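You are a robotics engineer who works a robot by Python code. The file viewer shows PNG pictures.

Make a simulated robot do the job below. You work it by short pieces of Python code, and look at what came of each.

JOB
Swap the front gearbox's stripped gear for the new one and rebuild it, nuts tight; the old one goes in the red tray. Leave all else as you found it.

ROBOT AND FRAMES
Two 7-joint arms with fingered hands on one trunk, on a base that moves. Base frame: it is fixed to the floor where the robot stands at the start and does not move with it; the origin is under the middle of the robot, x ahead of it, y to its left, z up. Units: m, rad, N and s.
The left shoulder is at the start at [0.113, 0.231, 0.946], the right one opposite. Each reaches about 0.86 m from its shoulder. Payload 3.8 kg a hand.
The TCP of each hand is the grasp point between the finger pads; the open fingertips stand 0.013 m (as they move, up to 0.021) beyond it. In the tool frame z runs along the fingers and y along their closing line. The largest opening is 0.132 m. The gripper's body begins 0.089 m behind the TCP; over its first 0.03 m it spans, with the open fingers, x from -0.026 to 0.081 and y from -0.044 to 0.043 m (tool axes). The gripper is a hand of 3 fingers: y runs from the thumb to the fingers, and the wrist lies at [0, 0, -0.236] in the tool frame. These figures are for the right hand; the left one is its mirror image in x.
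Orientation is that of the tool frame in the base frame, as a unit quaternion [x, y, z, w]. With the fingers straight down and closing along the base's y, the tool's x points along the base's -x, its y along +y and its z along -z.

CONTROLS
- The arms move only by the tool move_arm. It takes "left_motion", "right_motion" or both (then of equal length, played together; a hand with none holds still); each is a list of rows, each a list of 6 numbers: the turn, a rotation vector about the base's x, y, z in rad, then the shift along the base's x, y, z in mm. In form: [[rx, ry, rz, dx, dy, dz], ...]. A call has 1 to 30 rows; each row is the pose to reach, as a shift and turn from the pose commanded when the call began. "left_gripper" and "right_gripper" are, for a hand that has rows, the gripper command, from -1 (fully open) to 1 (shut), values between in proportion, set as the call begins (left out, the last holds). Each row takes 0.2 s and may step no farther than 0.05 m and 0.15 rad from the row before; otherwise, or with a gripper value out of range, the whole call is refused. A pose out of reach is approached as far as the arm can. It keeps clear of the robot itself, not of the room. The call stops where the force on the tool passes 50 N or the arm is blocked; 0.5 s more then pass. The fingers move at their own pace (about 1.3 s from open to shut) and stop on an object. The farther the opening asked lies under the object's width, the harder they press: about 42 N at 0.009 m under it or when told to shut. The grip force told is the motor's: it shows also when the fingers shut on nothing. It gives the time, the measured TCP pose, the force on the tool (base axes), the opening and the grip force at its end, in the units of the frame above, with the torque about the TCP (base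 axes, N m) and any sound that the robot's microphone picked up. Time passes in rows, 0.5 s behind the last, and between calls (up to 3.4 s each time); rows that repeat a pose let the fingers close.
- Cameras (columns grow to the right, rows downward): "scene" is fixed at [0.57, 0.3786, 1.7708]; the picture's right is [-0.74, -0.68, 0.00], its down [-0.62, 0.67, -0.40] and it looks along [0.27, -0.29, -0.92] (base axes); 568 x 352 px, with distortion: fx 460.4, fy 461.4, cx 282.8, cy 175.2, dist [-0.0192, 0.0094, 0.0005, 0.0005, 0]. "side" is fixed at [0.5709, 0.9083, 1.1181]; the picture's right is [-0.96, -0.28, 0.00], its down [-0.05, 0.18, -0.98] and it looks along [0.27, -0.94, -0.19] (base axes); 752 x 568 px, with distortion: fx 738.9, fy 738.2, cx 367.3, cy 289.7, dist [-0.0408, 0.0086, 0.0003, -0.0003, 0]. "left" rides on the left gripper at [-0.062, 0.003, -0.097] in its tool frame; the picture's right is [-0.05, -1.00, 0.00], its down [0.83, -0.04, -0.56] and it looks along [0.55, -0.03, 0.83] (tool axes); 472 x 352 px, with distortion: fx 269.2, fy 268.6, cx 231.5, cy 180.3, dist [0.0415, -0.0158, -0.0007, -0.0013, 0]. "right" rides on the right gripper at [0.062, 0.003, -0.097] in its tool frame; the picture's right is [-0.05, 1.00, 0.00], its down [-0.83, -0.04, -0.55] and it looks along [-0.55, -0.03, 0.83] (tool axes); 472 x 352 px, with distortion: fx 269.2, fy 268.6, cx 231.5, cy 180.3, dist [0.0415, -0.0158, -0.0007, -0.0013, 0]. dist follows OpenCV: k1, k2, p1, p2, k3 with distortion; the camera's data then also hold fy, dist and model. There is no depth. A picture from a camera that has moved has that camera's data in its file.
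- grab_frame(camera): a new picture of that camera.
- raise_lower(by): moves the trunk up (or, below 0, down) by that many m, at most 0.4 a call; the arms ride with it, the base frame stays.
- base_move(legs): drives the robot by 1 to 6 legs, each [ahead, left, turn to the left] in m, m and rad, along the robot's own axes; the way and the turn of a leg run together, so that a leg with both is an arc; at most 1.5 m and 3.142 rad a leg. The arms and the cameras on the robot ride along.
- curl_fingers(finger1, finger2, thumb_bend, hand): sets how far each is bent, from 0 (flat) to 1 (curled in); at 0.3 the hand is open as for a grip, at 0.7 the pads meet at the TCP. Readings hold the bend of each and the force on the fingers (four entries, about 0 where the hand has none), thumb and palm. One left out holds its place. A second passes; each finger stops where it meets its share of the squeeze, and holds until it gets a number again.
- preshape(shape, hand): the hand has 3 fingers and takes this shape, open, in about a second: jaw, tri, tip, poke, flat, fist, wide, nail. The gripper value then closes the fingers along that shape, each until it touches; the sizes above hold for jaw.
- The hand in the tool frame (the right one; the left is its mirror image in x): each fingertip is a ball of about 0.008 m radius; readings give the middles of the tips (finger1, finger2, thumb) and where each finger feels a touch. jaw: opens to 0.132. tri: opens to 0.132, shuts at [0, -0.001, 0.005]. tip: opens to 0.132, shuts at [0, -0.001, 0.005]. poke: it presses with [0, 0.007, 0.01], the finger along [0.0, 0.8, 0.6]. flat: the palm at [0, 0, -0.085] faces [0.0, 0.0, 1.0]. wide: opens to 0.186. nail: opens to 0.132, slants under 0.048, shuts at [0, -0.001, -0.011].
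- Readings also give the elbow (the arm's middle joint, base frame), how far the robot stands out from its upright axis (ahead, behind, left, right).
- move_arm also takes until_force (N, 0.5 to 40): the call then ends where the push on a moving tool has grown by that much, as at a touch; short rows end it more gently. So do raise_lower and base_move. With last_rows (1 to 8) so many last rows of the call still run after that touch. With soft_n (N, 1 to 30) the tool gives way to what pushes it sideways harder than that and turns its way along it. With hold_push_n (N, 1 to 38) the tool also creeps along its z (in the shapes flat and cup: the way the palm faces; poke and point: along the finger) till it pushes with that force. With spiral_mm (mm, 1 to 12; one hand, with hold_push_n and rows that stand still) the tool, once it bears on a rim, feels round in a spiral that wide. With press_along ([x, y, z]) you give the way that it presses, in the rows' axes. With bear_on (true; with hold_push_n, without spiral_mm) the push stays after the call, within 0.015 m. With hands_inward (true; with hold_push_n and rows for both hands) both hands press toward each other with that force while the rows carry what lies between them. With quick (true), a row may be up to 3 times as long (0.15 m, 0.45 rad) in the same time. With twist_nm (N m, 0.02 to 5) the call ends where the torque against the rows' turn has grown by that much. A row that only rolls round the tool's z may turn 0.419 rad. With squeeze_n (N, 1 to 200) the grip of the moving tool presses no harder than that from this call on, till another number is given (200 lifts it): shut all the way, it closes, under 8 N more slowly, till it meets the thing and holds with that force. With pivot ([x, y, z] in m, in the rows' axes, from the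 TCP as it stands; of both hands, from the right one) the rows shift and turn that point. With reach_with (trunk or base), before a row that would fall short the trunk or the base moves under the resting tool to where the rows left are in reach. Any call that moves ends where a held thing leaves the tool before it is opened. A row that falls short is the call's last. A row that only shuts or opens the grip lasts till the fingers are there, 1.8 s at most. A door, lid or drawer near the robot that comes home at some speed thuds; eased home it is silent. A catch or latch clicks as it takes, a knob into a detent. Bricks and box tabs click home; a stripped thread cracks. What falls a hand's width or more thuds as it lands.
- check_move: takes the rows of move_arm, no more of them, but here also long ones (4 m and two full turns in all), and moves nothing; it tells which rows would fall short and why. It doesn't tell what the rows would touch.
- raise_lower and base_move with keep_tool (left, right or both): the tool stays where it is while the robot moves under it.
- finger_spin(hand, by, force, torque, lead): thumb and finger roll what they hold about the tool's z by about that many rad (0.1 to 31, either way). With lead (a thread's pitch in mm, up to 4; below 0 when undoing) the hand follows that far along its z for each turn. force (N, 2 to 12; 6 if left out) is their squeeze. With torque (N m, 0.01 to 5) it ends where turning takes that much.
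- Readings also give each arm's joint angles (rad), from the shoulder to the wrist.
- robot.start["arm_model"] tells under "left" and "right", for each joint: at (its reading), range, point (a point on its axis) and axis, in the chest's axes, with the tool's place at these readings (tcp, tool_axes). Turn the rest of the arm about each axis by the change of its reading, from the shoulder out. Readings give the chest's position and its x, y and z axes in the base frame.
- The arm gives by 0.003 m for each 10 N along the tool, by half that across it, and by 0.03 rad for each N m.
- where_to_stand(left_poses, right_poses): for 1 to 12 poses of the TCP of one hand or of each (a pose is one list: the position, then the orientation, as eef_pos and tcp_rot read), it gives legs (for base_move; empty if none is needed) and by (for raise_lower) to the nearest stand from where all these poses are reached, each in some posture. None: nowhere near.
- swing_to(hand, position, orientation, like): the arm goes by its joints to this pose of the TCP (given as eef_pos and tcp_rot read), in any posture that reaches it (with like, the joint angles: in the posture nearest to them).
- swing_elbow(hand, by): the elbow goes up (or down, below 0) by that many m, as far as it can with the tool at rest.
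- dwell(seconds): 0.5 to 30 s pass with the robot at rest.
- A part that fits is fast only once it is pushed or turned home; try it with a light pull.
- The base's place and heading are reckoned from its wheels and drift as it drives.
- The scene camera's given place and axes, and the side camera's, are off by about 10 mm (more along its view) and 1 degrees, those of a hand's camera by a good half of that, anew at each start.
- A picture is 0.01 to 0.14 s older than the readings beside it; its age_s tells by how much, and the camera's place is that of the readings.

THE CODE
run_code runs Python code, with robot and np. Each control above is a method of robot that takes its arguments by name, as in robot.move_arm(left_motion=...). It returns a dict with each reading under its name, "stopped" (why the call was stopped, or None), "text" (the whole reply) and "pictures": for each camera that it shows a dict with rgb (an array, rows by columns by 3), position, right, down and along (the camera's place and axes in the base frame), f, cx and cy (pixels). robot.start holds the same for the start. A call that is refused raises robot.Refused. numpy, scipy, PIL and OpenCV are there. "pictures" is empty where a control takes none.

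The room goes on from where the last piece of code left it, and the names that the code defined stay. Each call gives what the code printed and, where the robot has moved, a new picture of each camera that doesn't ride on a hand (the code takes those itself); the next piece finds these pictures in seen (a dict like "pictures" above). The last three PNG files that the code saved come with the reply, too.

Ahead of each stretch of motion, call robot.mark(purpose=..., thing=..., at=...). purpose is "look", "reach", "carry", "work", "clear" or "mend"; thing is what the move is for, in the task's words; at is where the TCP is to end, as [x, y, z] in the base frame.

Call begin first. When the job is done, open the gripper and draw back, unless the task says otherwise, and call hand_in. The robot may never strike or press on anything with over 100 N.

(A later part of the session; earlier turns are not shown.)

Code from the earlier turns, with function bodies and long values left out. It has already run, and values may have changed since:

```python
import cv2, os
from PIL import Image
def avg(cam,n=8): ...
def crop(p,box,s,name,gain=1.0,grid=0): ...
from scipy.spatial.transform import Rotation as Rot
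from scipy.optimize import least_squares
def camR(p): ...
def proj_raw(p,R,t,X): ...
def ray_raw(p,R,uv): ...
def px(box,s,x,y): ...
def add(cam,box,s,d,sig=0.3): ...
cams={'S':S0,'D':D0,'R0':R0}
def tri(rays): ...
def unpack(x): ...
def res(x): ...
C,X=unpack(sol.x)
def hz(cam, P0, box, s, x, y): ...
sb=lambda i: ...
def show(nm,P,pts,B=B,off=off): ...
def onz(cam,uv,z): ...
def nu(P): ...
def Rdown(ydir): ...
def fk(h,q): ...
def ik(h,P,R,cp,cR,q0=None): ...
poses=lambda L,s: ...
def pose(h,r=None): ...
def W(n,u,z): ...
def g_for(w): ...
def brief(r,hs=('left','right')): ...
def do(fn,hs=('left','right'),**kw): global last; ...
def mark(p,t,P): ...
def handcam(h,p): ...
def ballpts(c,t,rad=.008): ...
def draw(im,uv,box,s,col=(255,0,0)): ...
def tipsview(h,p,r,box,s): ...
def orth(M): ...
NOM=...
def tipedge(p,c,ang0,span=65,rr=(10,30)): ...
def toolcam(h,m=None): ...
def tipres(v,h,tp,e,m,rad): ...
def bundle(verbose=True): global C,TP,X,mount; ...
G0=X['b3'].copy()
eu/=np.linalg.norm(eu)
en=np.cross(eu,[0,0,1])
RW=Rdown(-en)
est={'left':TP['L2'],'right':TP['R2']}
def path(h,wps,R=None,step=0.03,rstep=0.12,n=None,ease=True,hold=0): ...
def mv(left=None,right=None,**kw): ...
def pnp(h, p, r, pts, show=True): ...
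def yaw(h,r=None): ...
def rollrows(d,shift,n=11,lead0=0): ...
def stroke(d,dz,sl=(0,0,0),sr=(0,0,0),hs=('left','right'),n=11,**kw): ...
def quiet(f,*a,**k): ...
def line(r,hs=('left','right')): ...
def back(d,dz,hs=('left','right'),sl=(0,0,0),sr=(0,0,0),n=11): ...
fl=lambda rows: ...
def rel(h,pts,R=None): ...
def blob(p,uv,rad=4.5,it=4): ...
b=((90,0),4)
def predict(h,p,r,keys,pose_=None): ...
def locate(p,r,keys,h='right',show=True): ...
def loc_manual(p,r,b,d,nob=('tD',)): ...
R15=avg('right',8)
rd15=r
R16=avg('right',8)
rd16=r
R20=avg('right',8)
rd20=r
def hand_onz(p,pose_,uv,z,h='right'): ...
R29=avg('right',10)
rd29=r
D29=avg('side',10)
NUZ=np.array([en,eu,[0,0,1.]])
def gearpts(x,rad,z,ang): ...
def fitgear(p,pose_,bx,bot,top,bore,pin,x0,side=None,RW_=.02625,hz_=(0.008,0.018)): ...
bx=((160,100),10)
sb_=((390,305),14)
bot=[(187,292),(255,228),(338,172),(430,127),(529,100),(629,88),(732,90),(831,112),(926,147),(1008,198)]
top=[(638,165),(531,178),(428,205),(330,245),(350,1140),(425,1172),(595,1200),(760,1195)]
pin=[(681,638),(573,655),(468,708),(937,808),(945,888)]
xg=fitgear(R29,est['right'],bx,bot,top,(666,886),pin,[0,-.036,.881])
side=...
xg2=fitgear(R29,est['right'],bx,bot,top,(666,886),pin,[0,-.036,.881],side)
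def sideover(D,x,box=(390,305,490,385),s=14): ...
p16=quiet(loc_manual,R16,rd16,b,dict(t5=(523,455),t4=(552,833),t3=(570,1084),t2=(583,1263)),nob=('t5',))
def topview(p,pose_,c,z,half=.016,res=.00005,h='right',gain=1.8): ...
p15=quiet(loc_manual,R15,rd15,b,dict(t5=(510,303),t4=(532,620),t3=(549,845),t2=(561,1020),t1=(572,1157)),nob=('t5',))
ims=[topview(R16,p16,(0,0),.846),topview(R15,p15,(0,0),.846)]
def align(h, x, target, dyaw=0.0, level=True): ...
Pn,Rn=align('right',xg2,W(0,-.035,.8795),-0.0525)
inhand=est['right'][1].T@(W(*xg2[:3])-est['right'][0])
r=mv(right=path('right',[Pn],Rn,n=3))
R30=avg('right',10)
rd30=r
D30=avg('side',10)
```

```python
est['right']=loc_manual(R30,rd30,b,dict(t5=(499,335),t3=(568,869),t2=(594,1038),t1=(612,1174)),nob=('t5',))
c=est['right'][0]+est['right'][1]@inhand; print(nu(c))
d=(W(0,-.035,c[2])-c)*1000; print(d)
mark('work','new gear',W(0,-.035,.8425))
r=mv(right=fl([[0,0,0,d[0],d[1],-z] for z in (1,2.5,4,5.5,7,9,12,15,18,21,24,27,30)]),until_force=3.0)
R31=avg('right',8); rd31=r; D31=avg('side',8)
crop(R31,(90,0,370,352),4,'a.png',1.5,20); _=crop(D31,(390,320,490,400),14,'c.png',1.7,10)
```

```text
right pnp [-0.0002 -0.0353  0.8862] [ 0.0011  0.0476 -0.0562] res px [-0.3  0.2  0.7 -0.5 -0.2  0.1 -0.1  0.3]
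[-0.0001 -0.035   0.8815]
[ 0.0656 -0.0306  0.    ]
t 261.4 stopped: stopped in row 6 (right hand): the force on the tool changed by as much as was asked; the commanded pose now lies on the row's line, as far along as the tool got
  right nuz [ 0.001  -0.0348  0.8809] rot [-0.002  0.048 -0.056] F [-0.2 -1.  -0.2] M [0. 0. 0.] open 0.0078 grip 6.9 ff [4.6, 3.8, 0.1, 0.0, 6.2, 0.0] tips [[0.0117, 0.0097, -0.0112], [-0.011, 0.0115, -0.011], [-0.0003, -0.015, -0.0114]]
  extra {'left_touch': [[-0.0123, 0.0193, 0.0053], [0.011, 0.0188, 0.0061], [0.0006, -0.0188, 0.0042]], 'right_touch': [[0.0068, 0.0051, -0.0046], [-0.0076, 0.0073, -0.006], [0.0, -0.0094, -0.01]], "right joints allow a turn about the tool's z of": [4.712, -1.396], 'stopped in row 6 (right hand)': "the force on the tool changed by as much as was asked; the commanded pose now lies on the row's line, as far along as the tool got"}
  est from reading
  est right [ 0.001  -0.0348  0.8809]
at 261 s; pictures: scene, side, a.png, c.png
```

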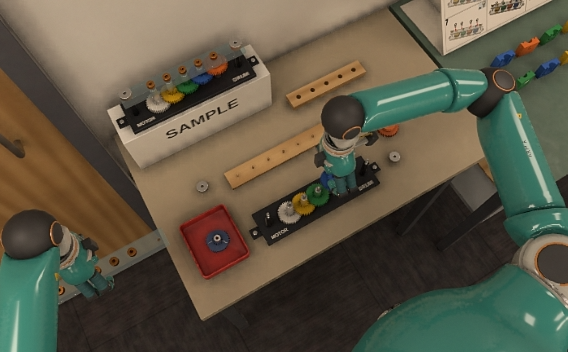

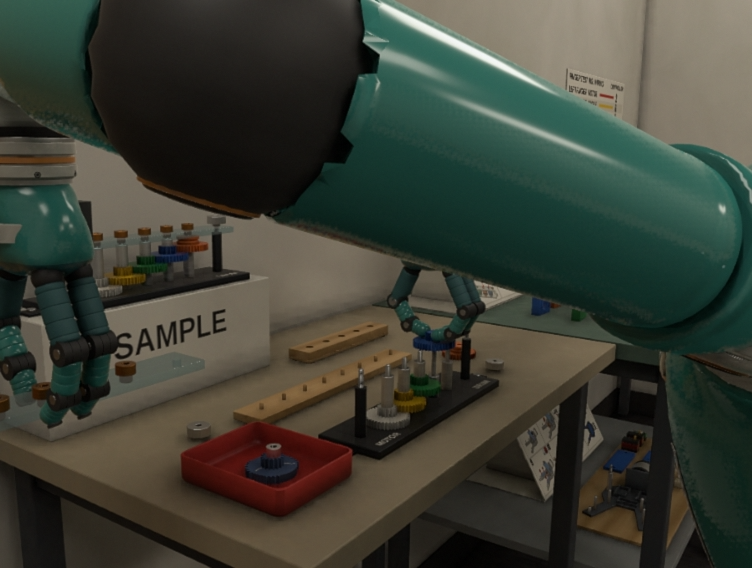

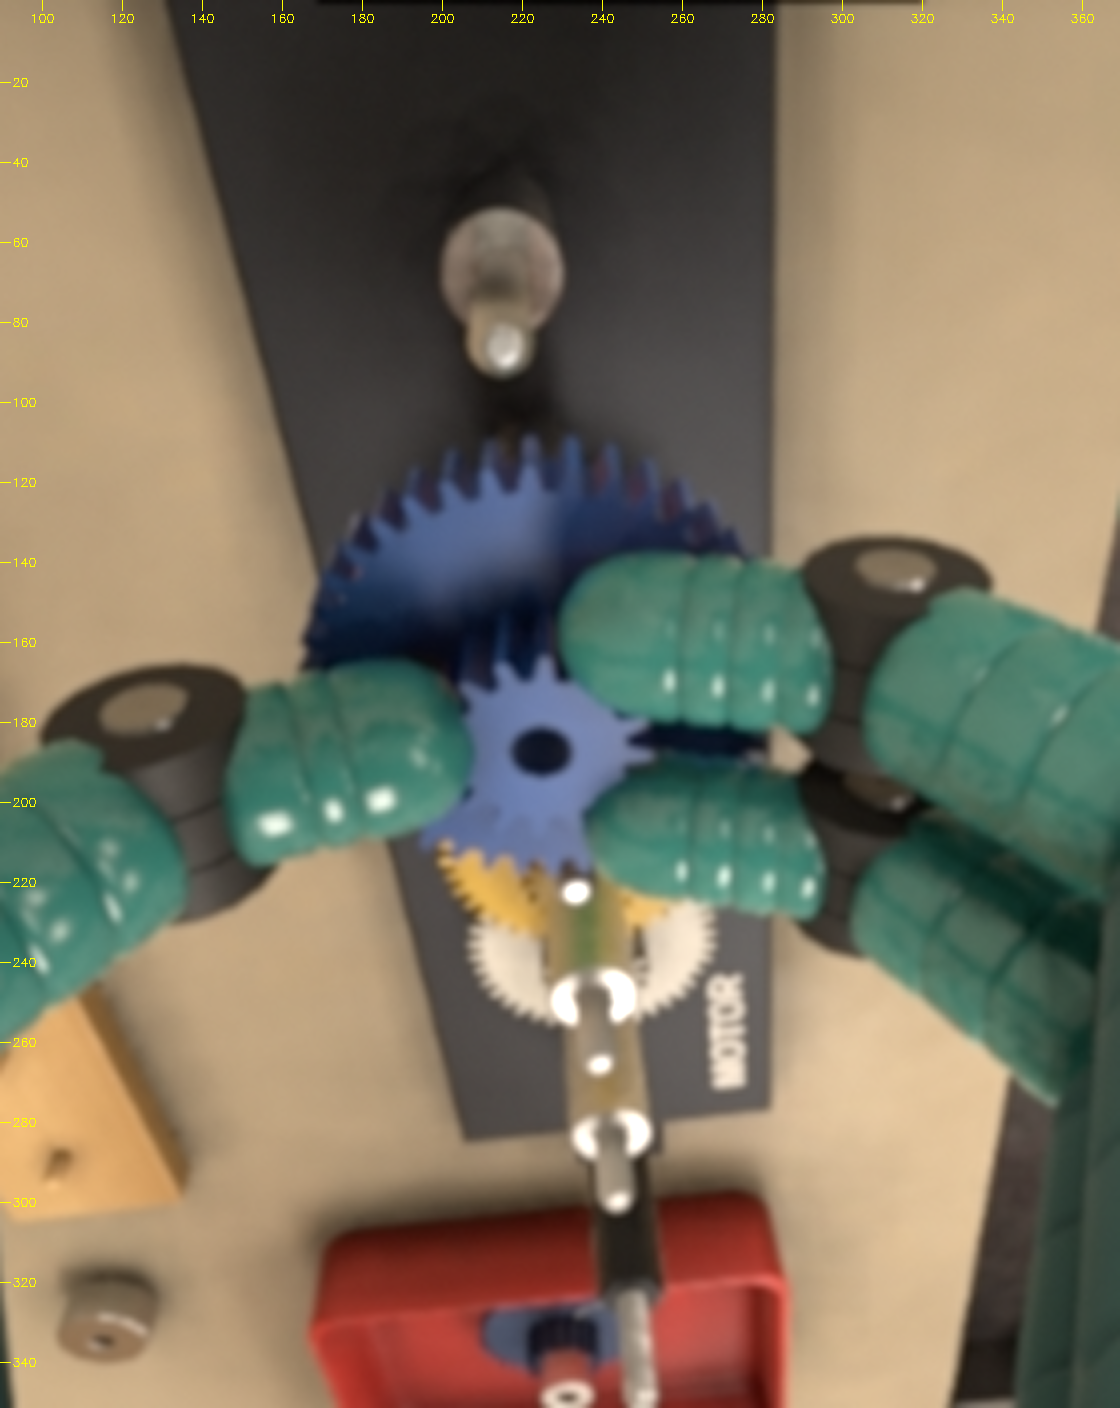

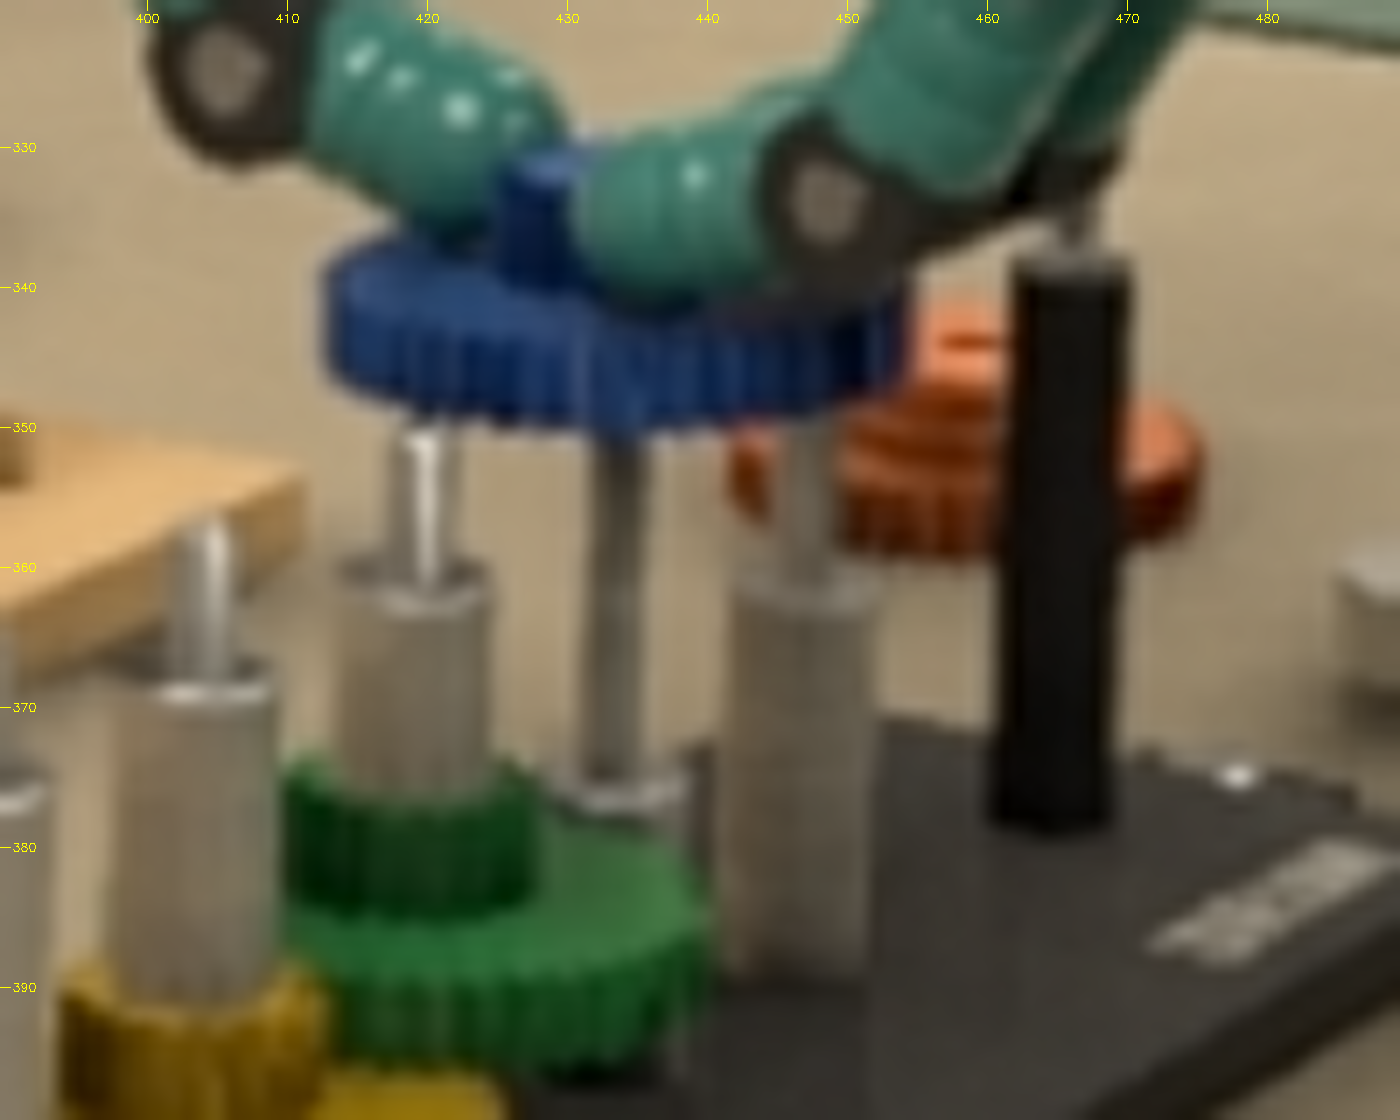

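```python
est['right']=loc_manual(R31,rd31,b,dict(t5=(504,345),t3=(576,891),t2=(599,1064),t1=(617,1200)),nob=('t5',))
_=crop(R31,(160,100,295,230),10,'b.png',1.7,10)
```

```text
right pnp [ 0.0004 -0.035   0.8811] [ 0.0012  0.0471 -0.056 ] res px [-0.1  0.1  0.3 -0.3 -0.1  0.1 -0.   0.2]
at 261 s; pictures: b.png
```

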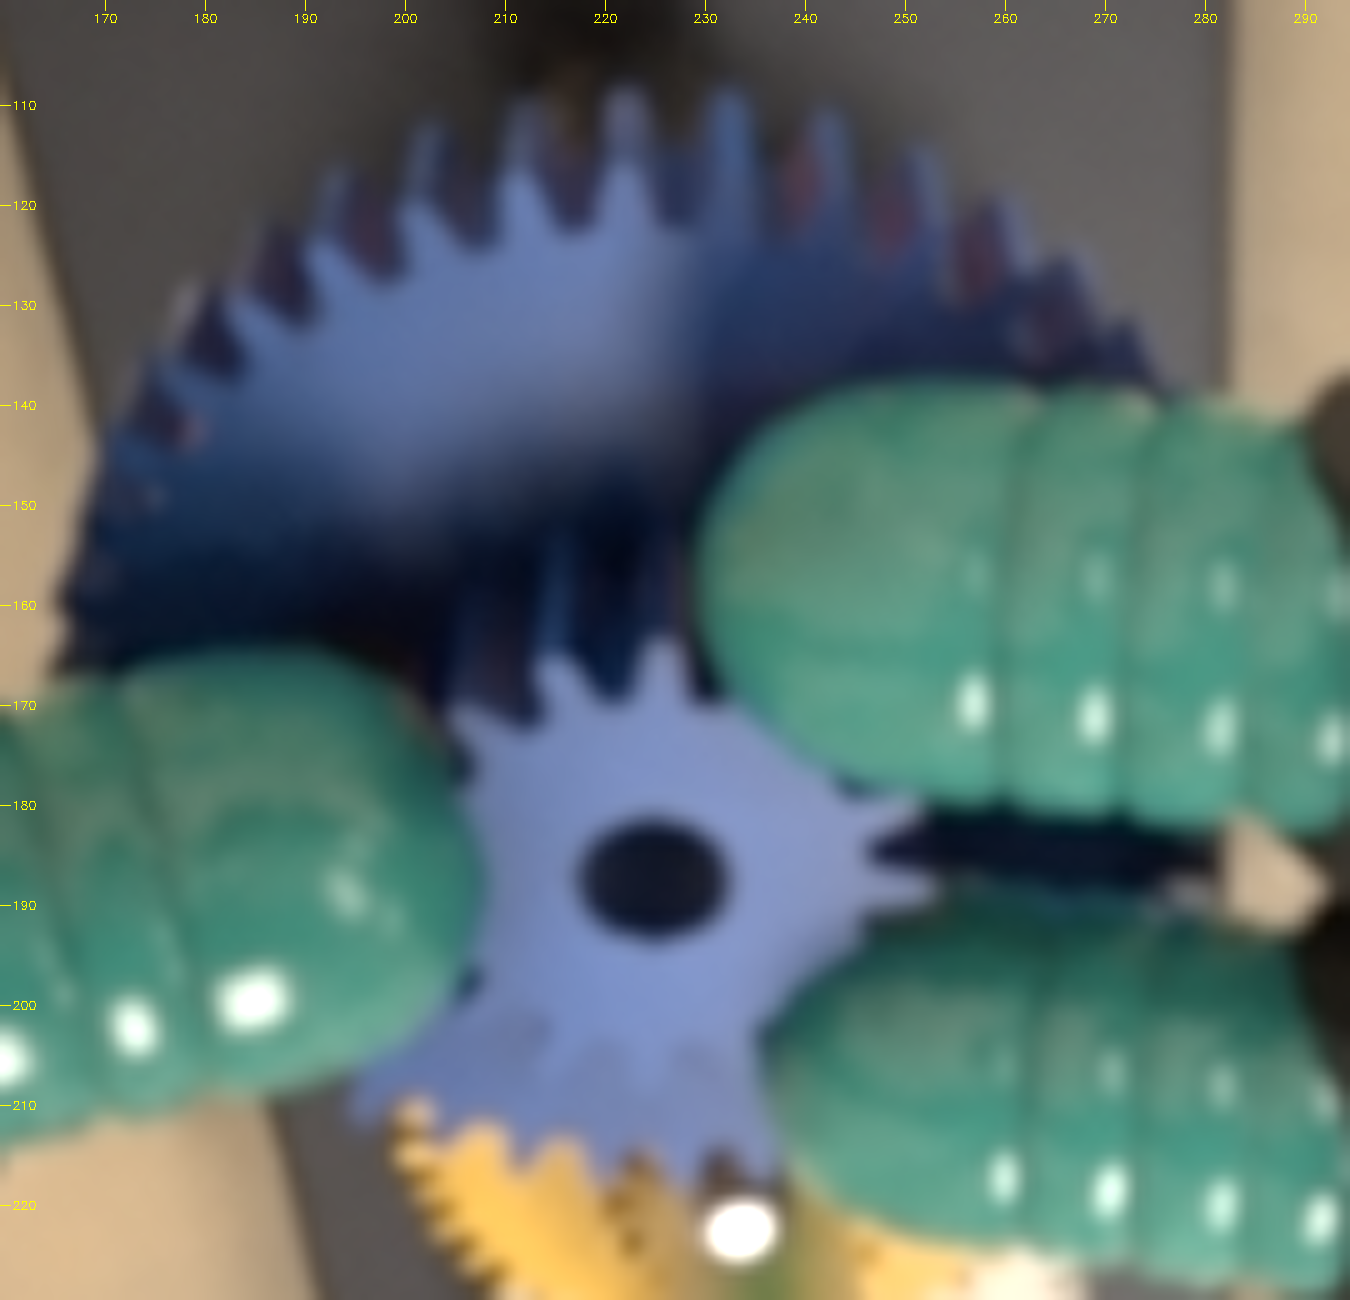

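```python
bot=[(190,288),(340,168),(430,122),(527,97),(627,86),(730,88),(829,108),(924,145),(1008,198)]
top=[(627,165),(522,172),(420,202),(325,240),(240,293),(358,1125),(523,1175),(603,1190),(686,1192),(762,1180)]
pin=[(663,636),(553,652),(453,705),(925,808),(937,888)]
sb_=((390,320),14)
side=[(0,[px(*sb_,*q) for q in [(325,372),(400,405),(500,424),(620,435),(750,423),(860,398),(912,350)]]),(.008,[px(*sb_,*q) for q in [(325,280),(370,243),(440,322),(530,335)]])]
xg=fitgear(R31,est['right'],bx,bot,top,(654,881),pin,[0,-.035,.876])
xg2=fitgear(R31,est['right'],bx,bot,top,(654,881),pin,[0,-.035,.876],side)
Image.fromarray(sideover(D31,xg2,(390,320,490,400))).save('a.png')
```

```text
gear bottom centre [ 0.0003 -0.0344  0.8754] tilt n,u [-0.0109  0.0431] phase [ 0.089  -0.1547  0.0001] cost 16.8 53 sd [0.0001 0.0002 0.0004 0.0044 0.0044]
gear bottom centre [ 0.0002 -0.0346  0.8758] tilt n,u [-0.0051  0.0457] phase [-0.0667 -0.1541 -0.    ] cost 24.3 64 sd [0.0001 0.0001 0.0001 0.0035 0.004 ]
at 261 s; pictures: a.png
```

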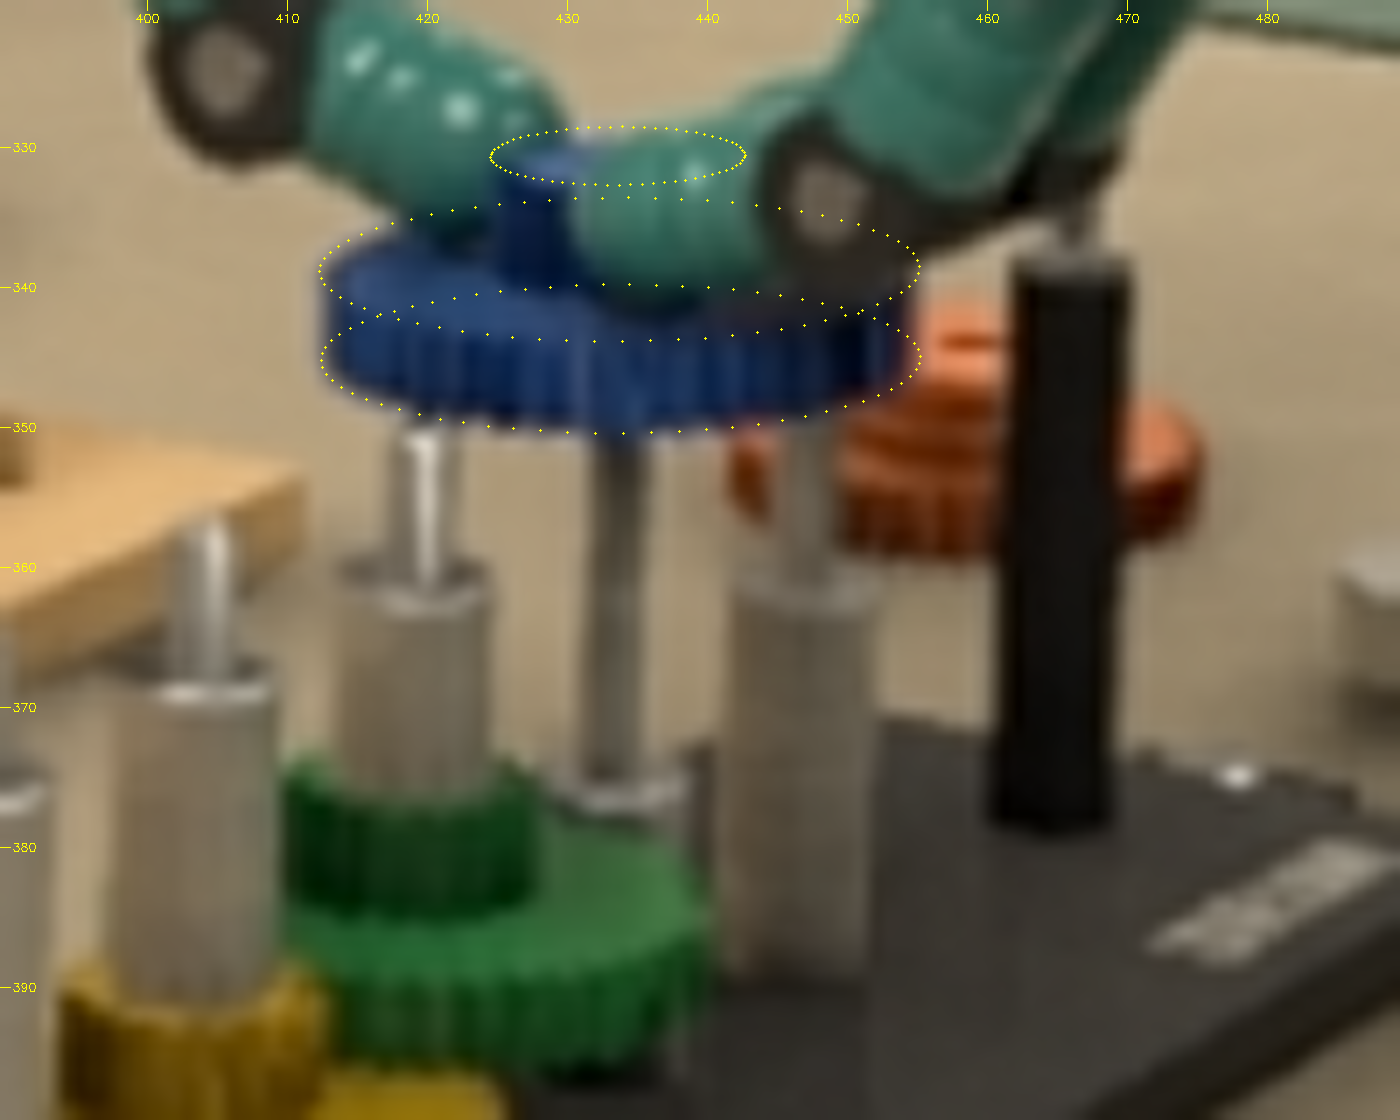

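```python
Pn,Rn=align('right',xg2,W(-.0001,-.0351,.8760),-0.010); print(nu(Pn))
inhand=est['right'][1].T@(W(*xg2[:3])-est['right'][0]); print(inhand)
rows=path('right',[Pn],Rn,n=2,ease=False); e=np.array(rows[-1])
rows+=fl([e-[0,0,0,0,0,z] for z in (1,2,3.5,5,7,9,12,15,18,21,24)])
mark('work','new gear',W(0,-.035,.857))
r=mv(right=rows,until_force=4.0)
R32=avg('right',8); rd32=r; D32=avg('side',8)
crop(R32,(90,0,370,352),4,'a.png',1.5,20); _=crop(D32,(390,320,490,400),14,'c.png',1.7,10)
```

```text
[-0.0002 -0.0355  0.8813]
[-0.0004 -0.0001  0.0053]
t 264.3 stopped: None
  right nuz [ 0.0005 -0.0367  0.8579] rot [ 0.006  0.001 -0.062] F [2.2 2.4 0.2] M [ 0.02 -0.    0.05] open 0.0085 grip 7.1 ff [2.9, 5.0, 0.0, 0.0, 7.9, 0.1] tips [[0.0117, 0.0097, -0.0112], [-0.011, 0.0115, -0.011], [0.0005, -0.0146, -0.0119]]
  extra {'left_touch': [[-0.0123, 0.019, 0.0047], [0.011, 0.0188, 0.0063], [-0.0006, -0.0184, 0.0047]], 'right_touch': [[0.0062, 0.0057, -0.0058], [-0.0071, 0.0064, -0.0063], [0.0003, -0.0105, -0.0097]], "right joints allow a turn about the tool's z of": [4.538, -1.396]}
  est right [-0.0002 -0.0355  0.8573]
at 264 s; pictures: scene, side, a.png, c.png
```

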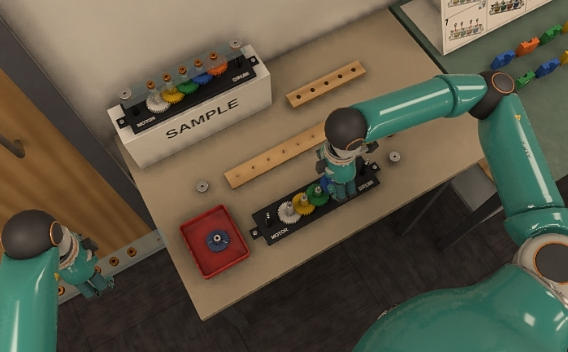

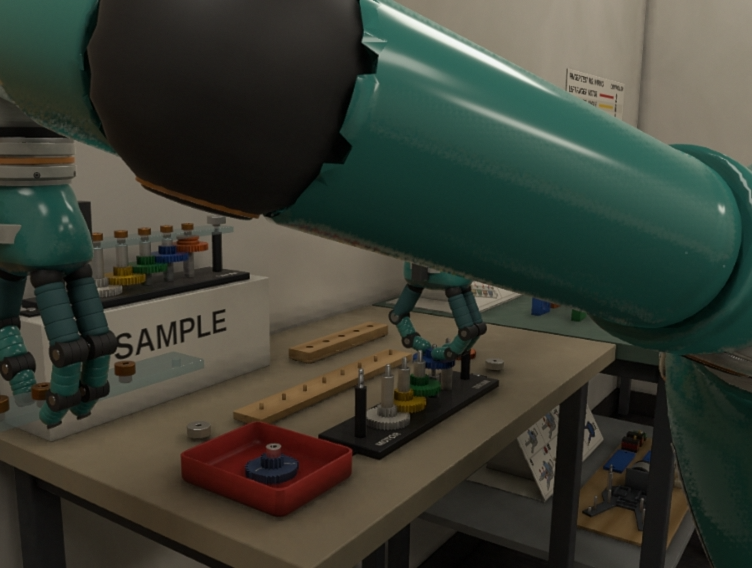

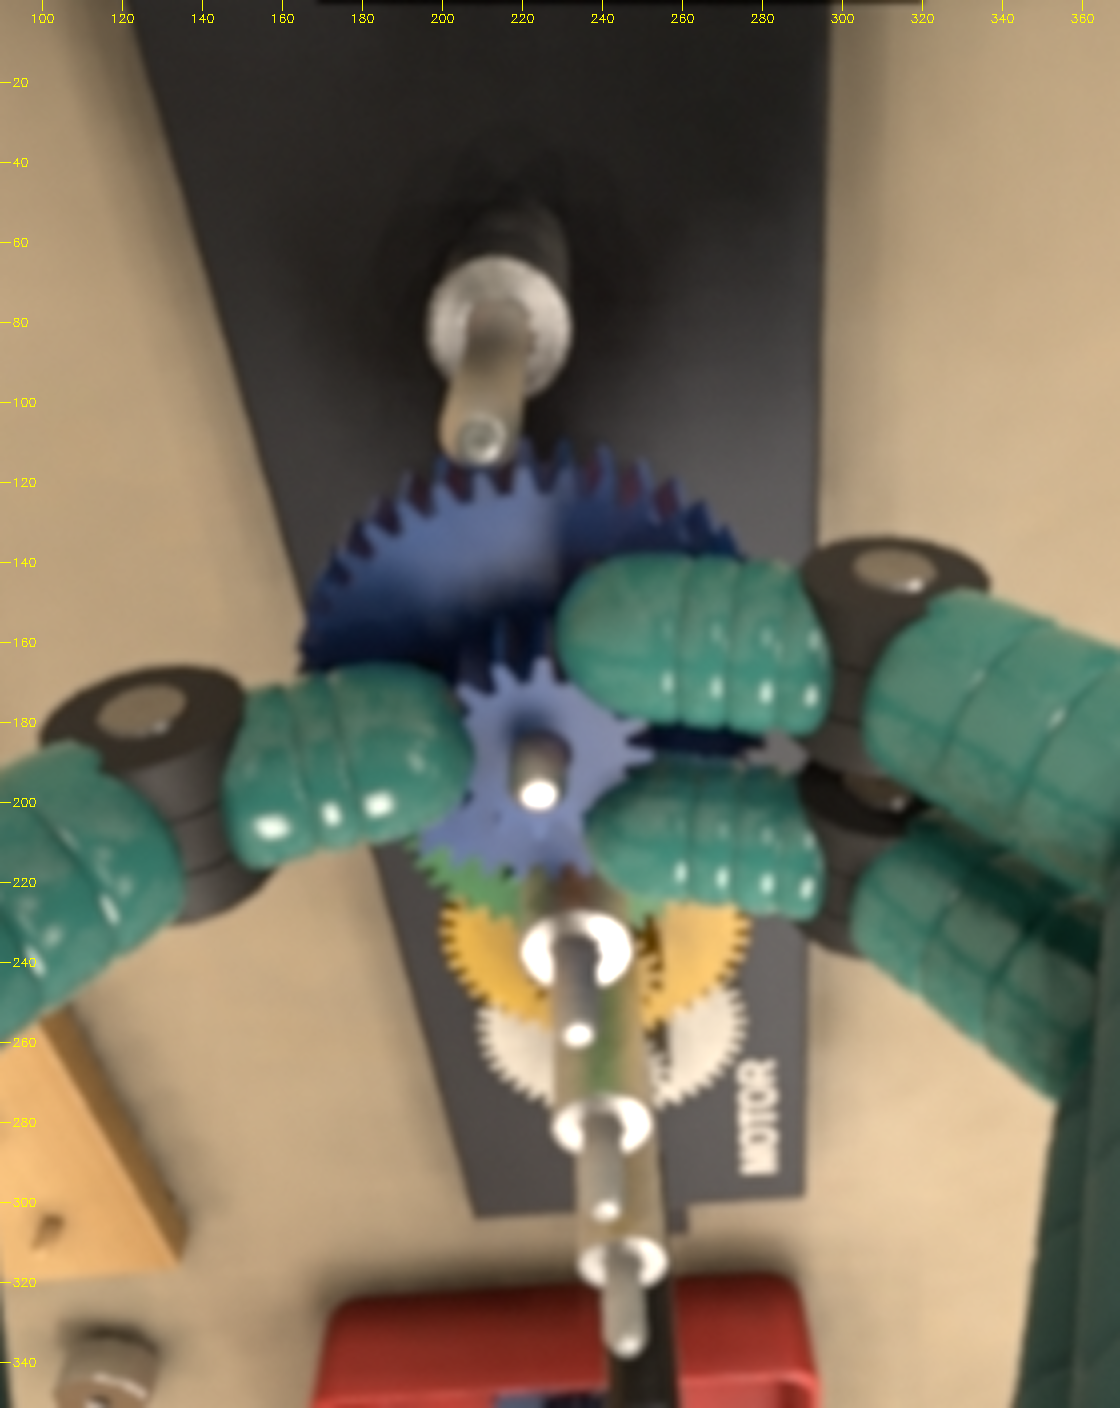

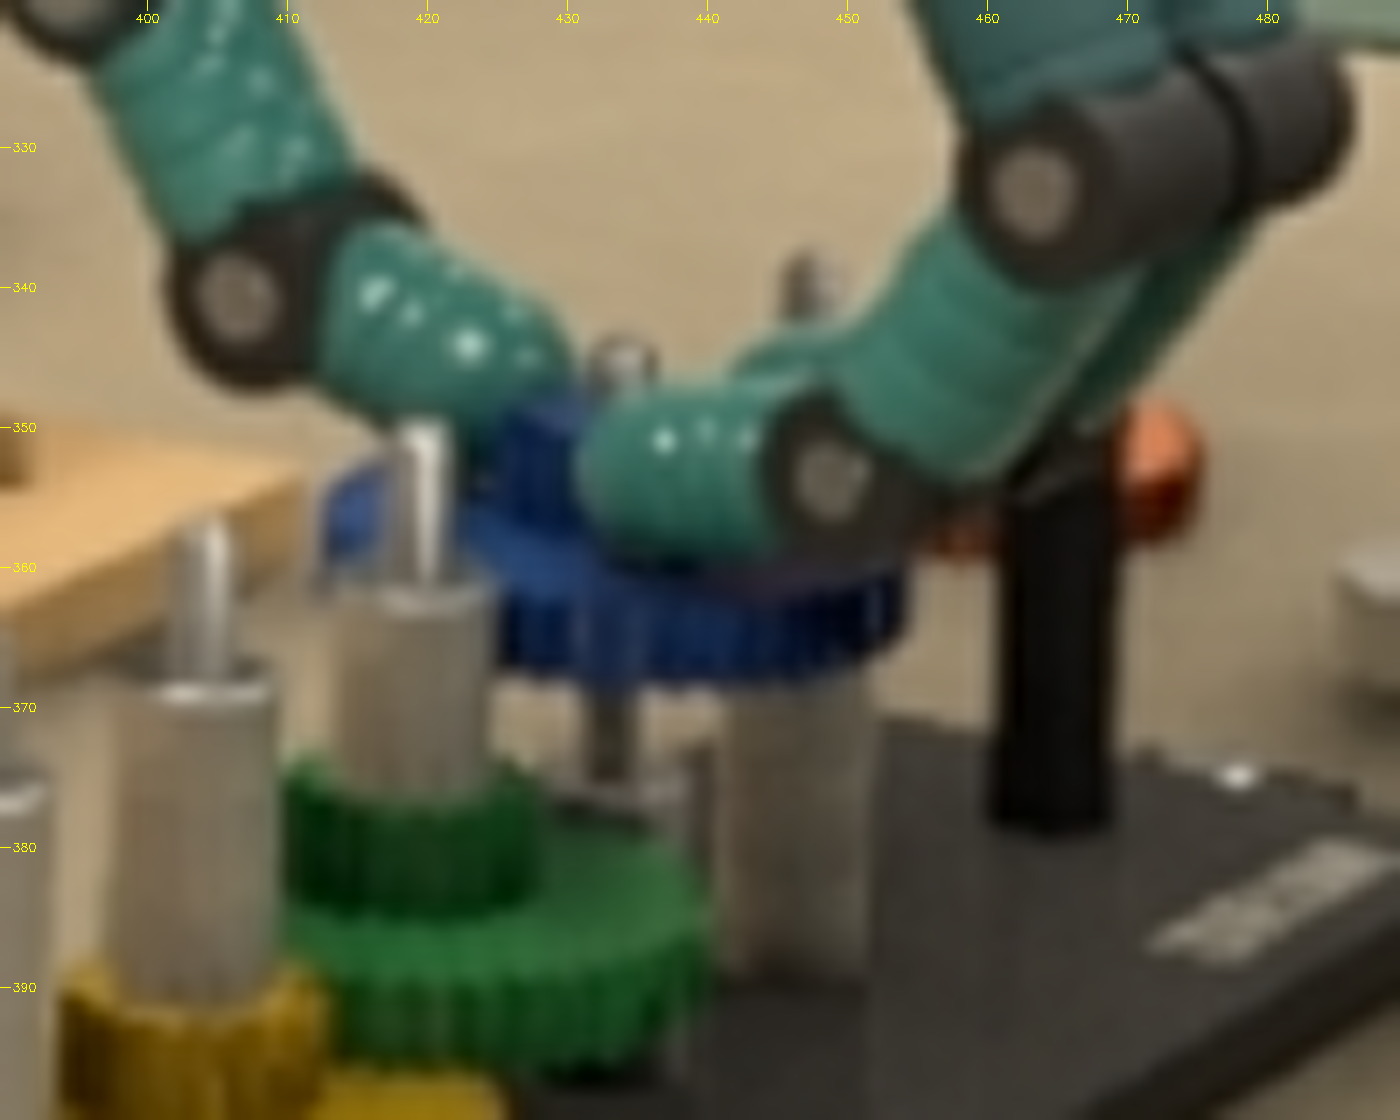

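```python
s=0.4*en+0.45*eu
mark('work','new gear',W(0,-.035,.842))
r=mv(right=fl([[0,0,0,s[0],s[1],-z] for z in (2,4,5.5,7,8.5,10,12,14,15.5,17,18.5,20)]),until_force=3.5)
R33=avg('right',8); rd33=r; D33=avg('side',8)
crop(R33,(90,0,370,352),4,'a.png',1.5,20); _=crop(D33,(390,320,490,400),14,'c.png',1.7,10)
```

```text
t 266.9 stopped: stopped in row 10 (right hand): the force on the tool changed by as much as was asked; the commanded pose now lies on the row's line, as far along as the tool got
  right nuz [ 0.001  -0.0352  0.8429] rot [ 0.006  0.001 -0.062] F [ 0.   0.2 -0.1] M [0.02 0.01 0.01] open 0.0086 grip 7.1 ff [4.5, 4.8, 0.1, 0.0, 7.1, 0.1] tips [[0.0117, 0.0097, -0.0112], [-0.011, 0.0115, -0.011], [0.0005, -0.0146, -0.0119]]
  extra {'left_touch': [[-0.0116, 0.0194, 0.0053], [0.0109, 0.0195, 0.0054], [0.0002, -0.019, 0.0041]], 'right_touch': [[0.0069, 0.0047, -0.0054], [-0.0074, 0.0074, -0.0063], [0.0002, -0.0101, -0.0095]], "right joints allow a turn about the tool's z of": [4.538, -1.396], 'stopped in row 10 (right hand)': "the force on the tool changed by as much as was asked; the commanded pose now lies on the row's line, as far along as the tool got"}
  est from reading
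  est right [ 0.001  -0.0352  0.8429]
at 267 s; pictures: scene, side, a.png, c.png
```

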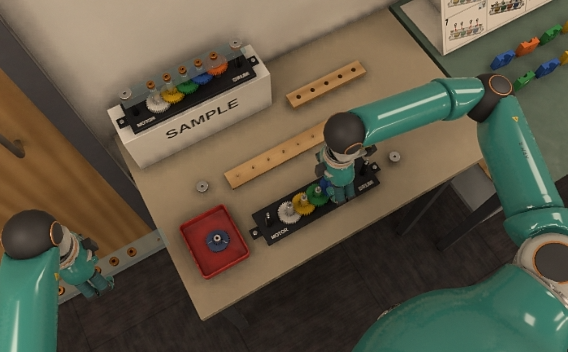

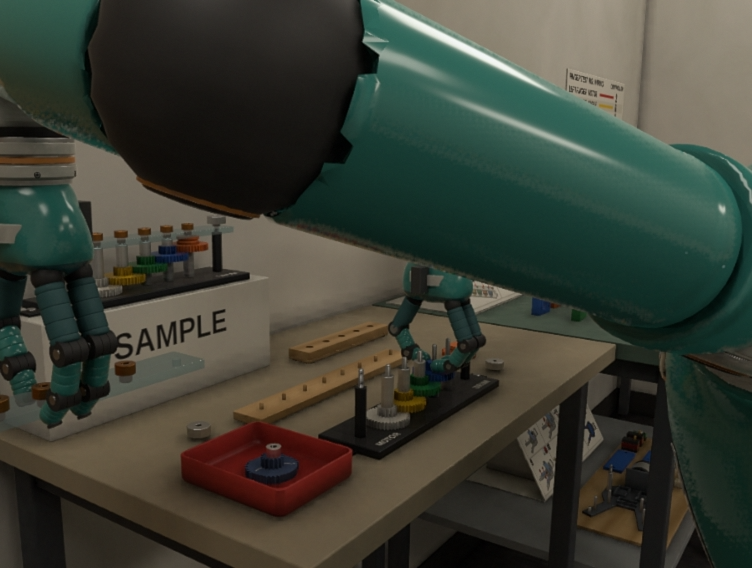

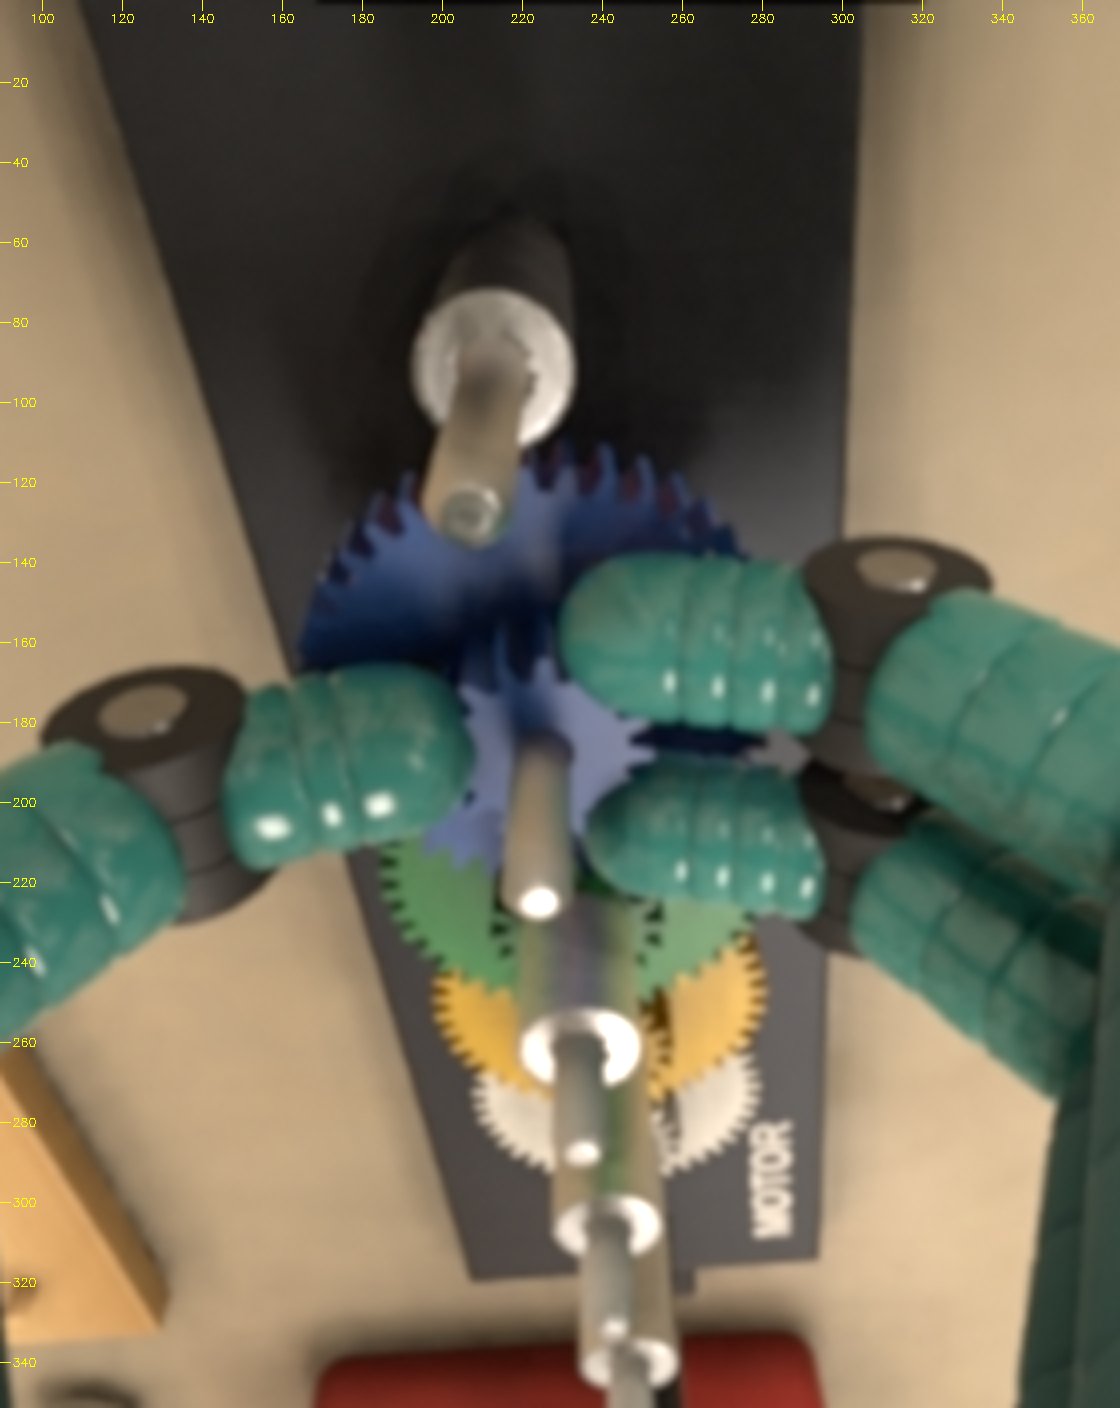

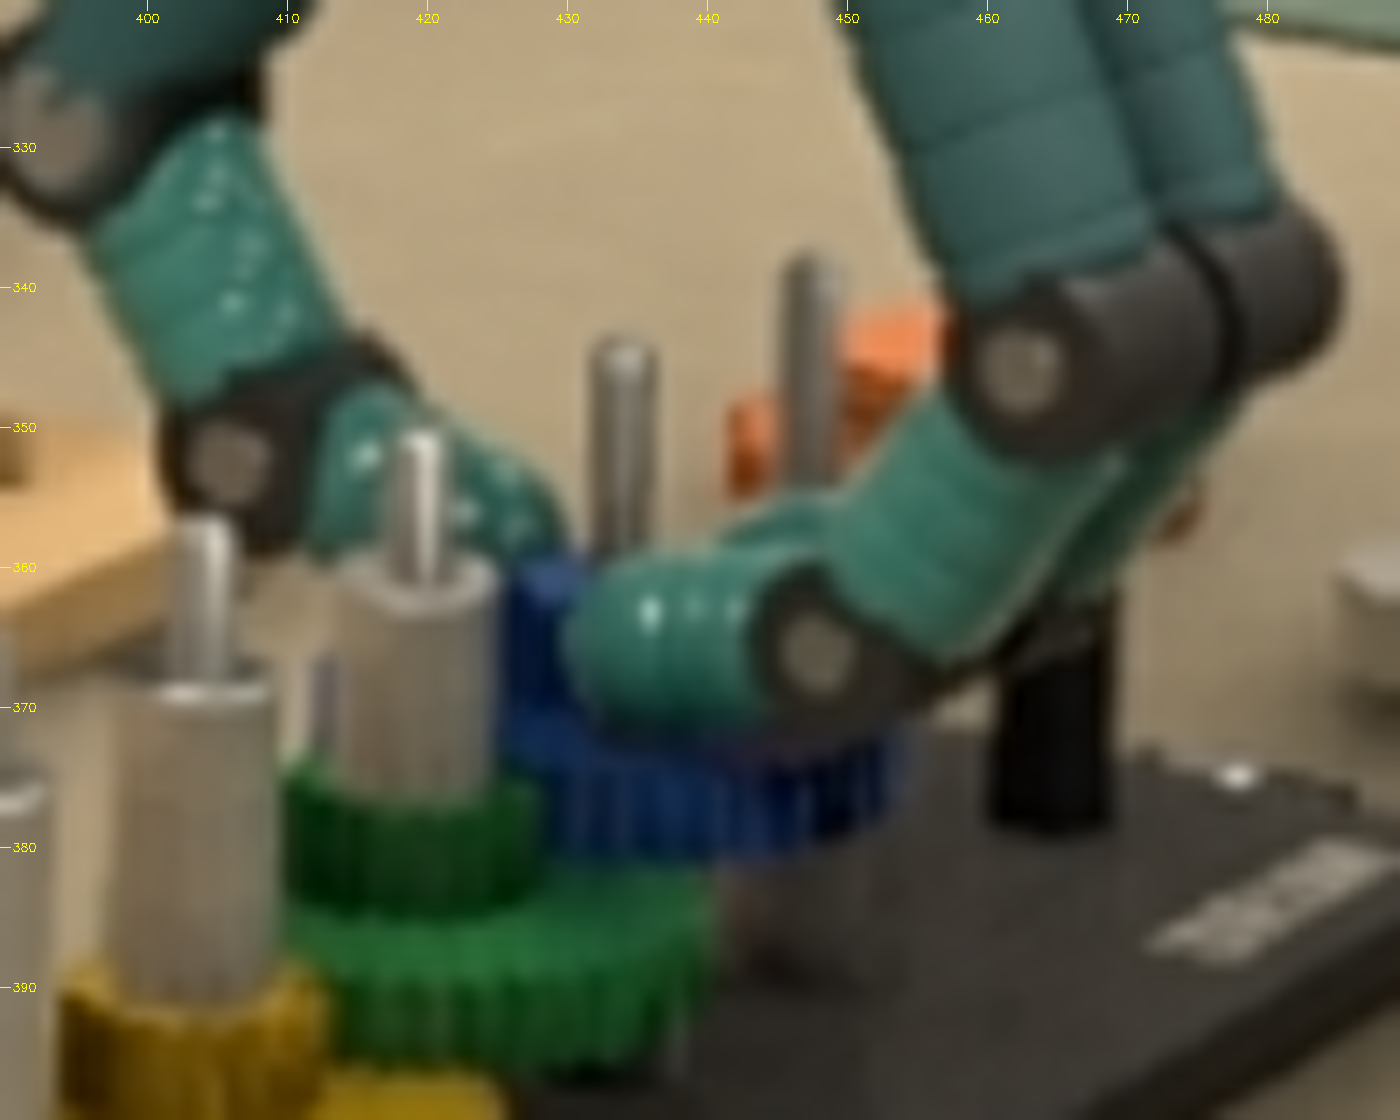

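```python
P20,R20r=pose('right',rd20); Rn_,tn_=NOM['right']; R20r=orth(R20r+camR(R20)@Rn_.T); P20=(P20+R20['position']-R20r@tn_)/2
Rc,tc=toolcam('right')
sp=tri([(P20+R20r@tc,ray_raw(R20,R20r@Rc,px(*b,561,636))[0]),(C['D'][1],ray_raw(cams['D'],C['D'][0],px((190,390),9,752,508))[0])]); print('spacer top',nu(sp))
mark('clear','new gear',W(0,-.035,.90))
r=mv(right=[[0.]*6]*2+path('right',[W(.0005,-.035,.86),W(.001,-.033,.885),W(.003,-.025,.902)],RW,n=6),right_gripper=g_for(.030))
R34=avg('right',8); rd34=r; D34=avg('side',8)
r=do('preshape',hs=['right'],shape='tip',hand='right')
PS=(nu(sp)[0]+.003,nu(sp)[1])
mark('reach','spacer',W(*PS,.855))
r=mv(right=path('right',[W(.008,.02,.912),W(.018,.13,.912),W(PS[0],.205,.897),W(PS[0],PS[1]-.004,.873),W(*PS,.856)],RW,step=.035),right_gripper=g_for(.026))
R35=avg('right',8); rd35=r; D35=avg('side',8)
crop(R34,(90,0,370,352),3,'a.png',1.5,20); crop(R35,(130,60,330,260),6,'b.png',1.3,20); _=crop(D35,(220,390,330,490),12,'c.png',1.6,10)
```

```text
spacer top [0.0229 0.2342 0.8315]
t 270.0 stopped: None
  right nuz [ 0.003  -0.0275  0.9008] rot [-0.     0.003 -0.009] F [-0.5  0.5  0. ] M [-0.02  0.03 -0.03] open 0.0268 grip 0.1 ff [0.0, 0.1, 0.0, 0.0, 0.0, 0.1] tips [[0.0123, 0.0235, -0.0098], [-0.0115, 0.0237, -0.0112], [-0.0008, -0.0242, -0.0128]]
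  extra {'left_touch': [[-0.0124, 0.02, 0.0046], [0.0108, 0.0198, 0.0056], [-0.0002, -0.0186, 0.004]], "right joints allow a turn about the tool's z of": [4.712, -1.222]}
  est right [ 0.003 -0.025  0.902]
t 270.9 stopped: None
  right nuz [ 0.003  -0.0275  0.9009] rot [ 0.002  0.003 -0.009] F [-0.5 -0.9  0.1] M [ 0.04  0.   -0.01] open 0.1279 grip 0.0 ff [0.0, 0.1, 0.0, 0.0, 0.1, 0.1] tips [[0.012, 0.0726, 0.0052], [-0.0128, 0.0732, 0.0065], [-0.0003, -0.0732, 0.0051]]
  extra {'left_touch': [[-0.0124, 0.0185, 0.0051], [0.0106, 0.0195, 0.0051], [0.0001, -0.0194, 0.0036]]}
t 273.6 stopped: None
  right nuz [0.0256 0.2335 0.8573] rot [-0.     0.003 -0.009] F [-0.5  0.3 -0.5] M [-0.04 -0.01  0.  ] open 0.0264 grip 0.1 ff [0.0, 0.1, 0.0, 0.1, 0.0, 0.1] tips [[0.0124, 0.0205, 0.0055], [-0.0123, 0.021, 0.0046], [-0.0009, -0.0222, 0.0036]]
  extra {'left_touch': [[-0.0115, 0.019, 0.0043], [0.0115, 0.0191, 0.0062], [0.0003, -0.0191, 0.0042]], "right joints allow a turn about the tool's z of": [4.887, -1.047]}
  est right [0.0259 0.2342 0.856 ]
at 274 s; pictures: scene, side, a.png, b.png, c.png
```

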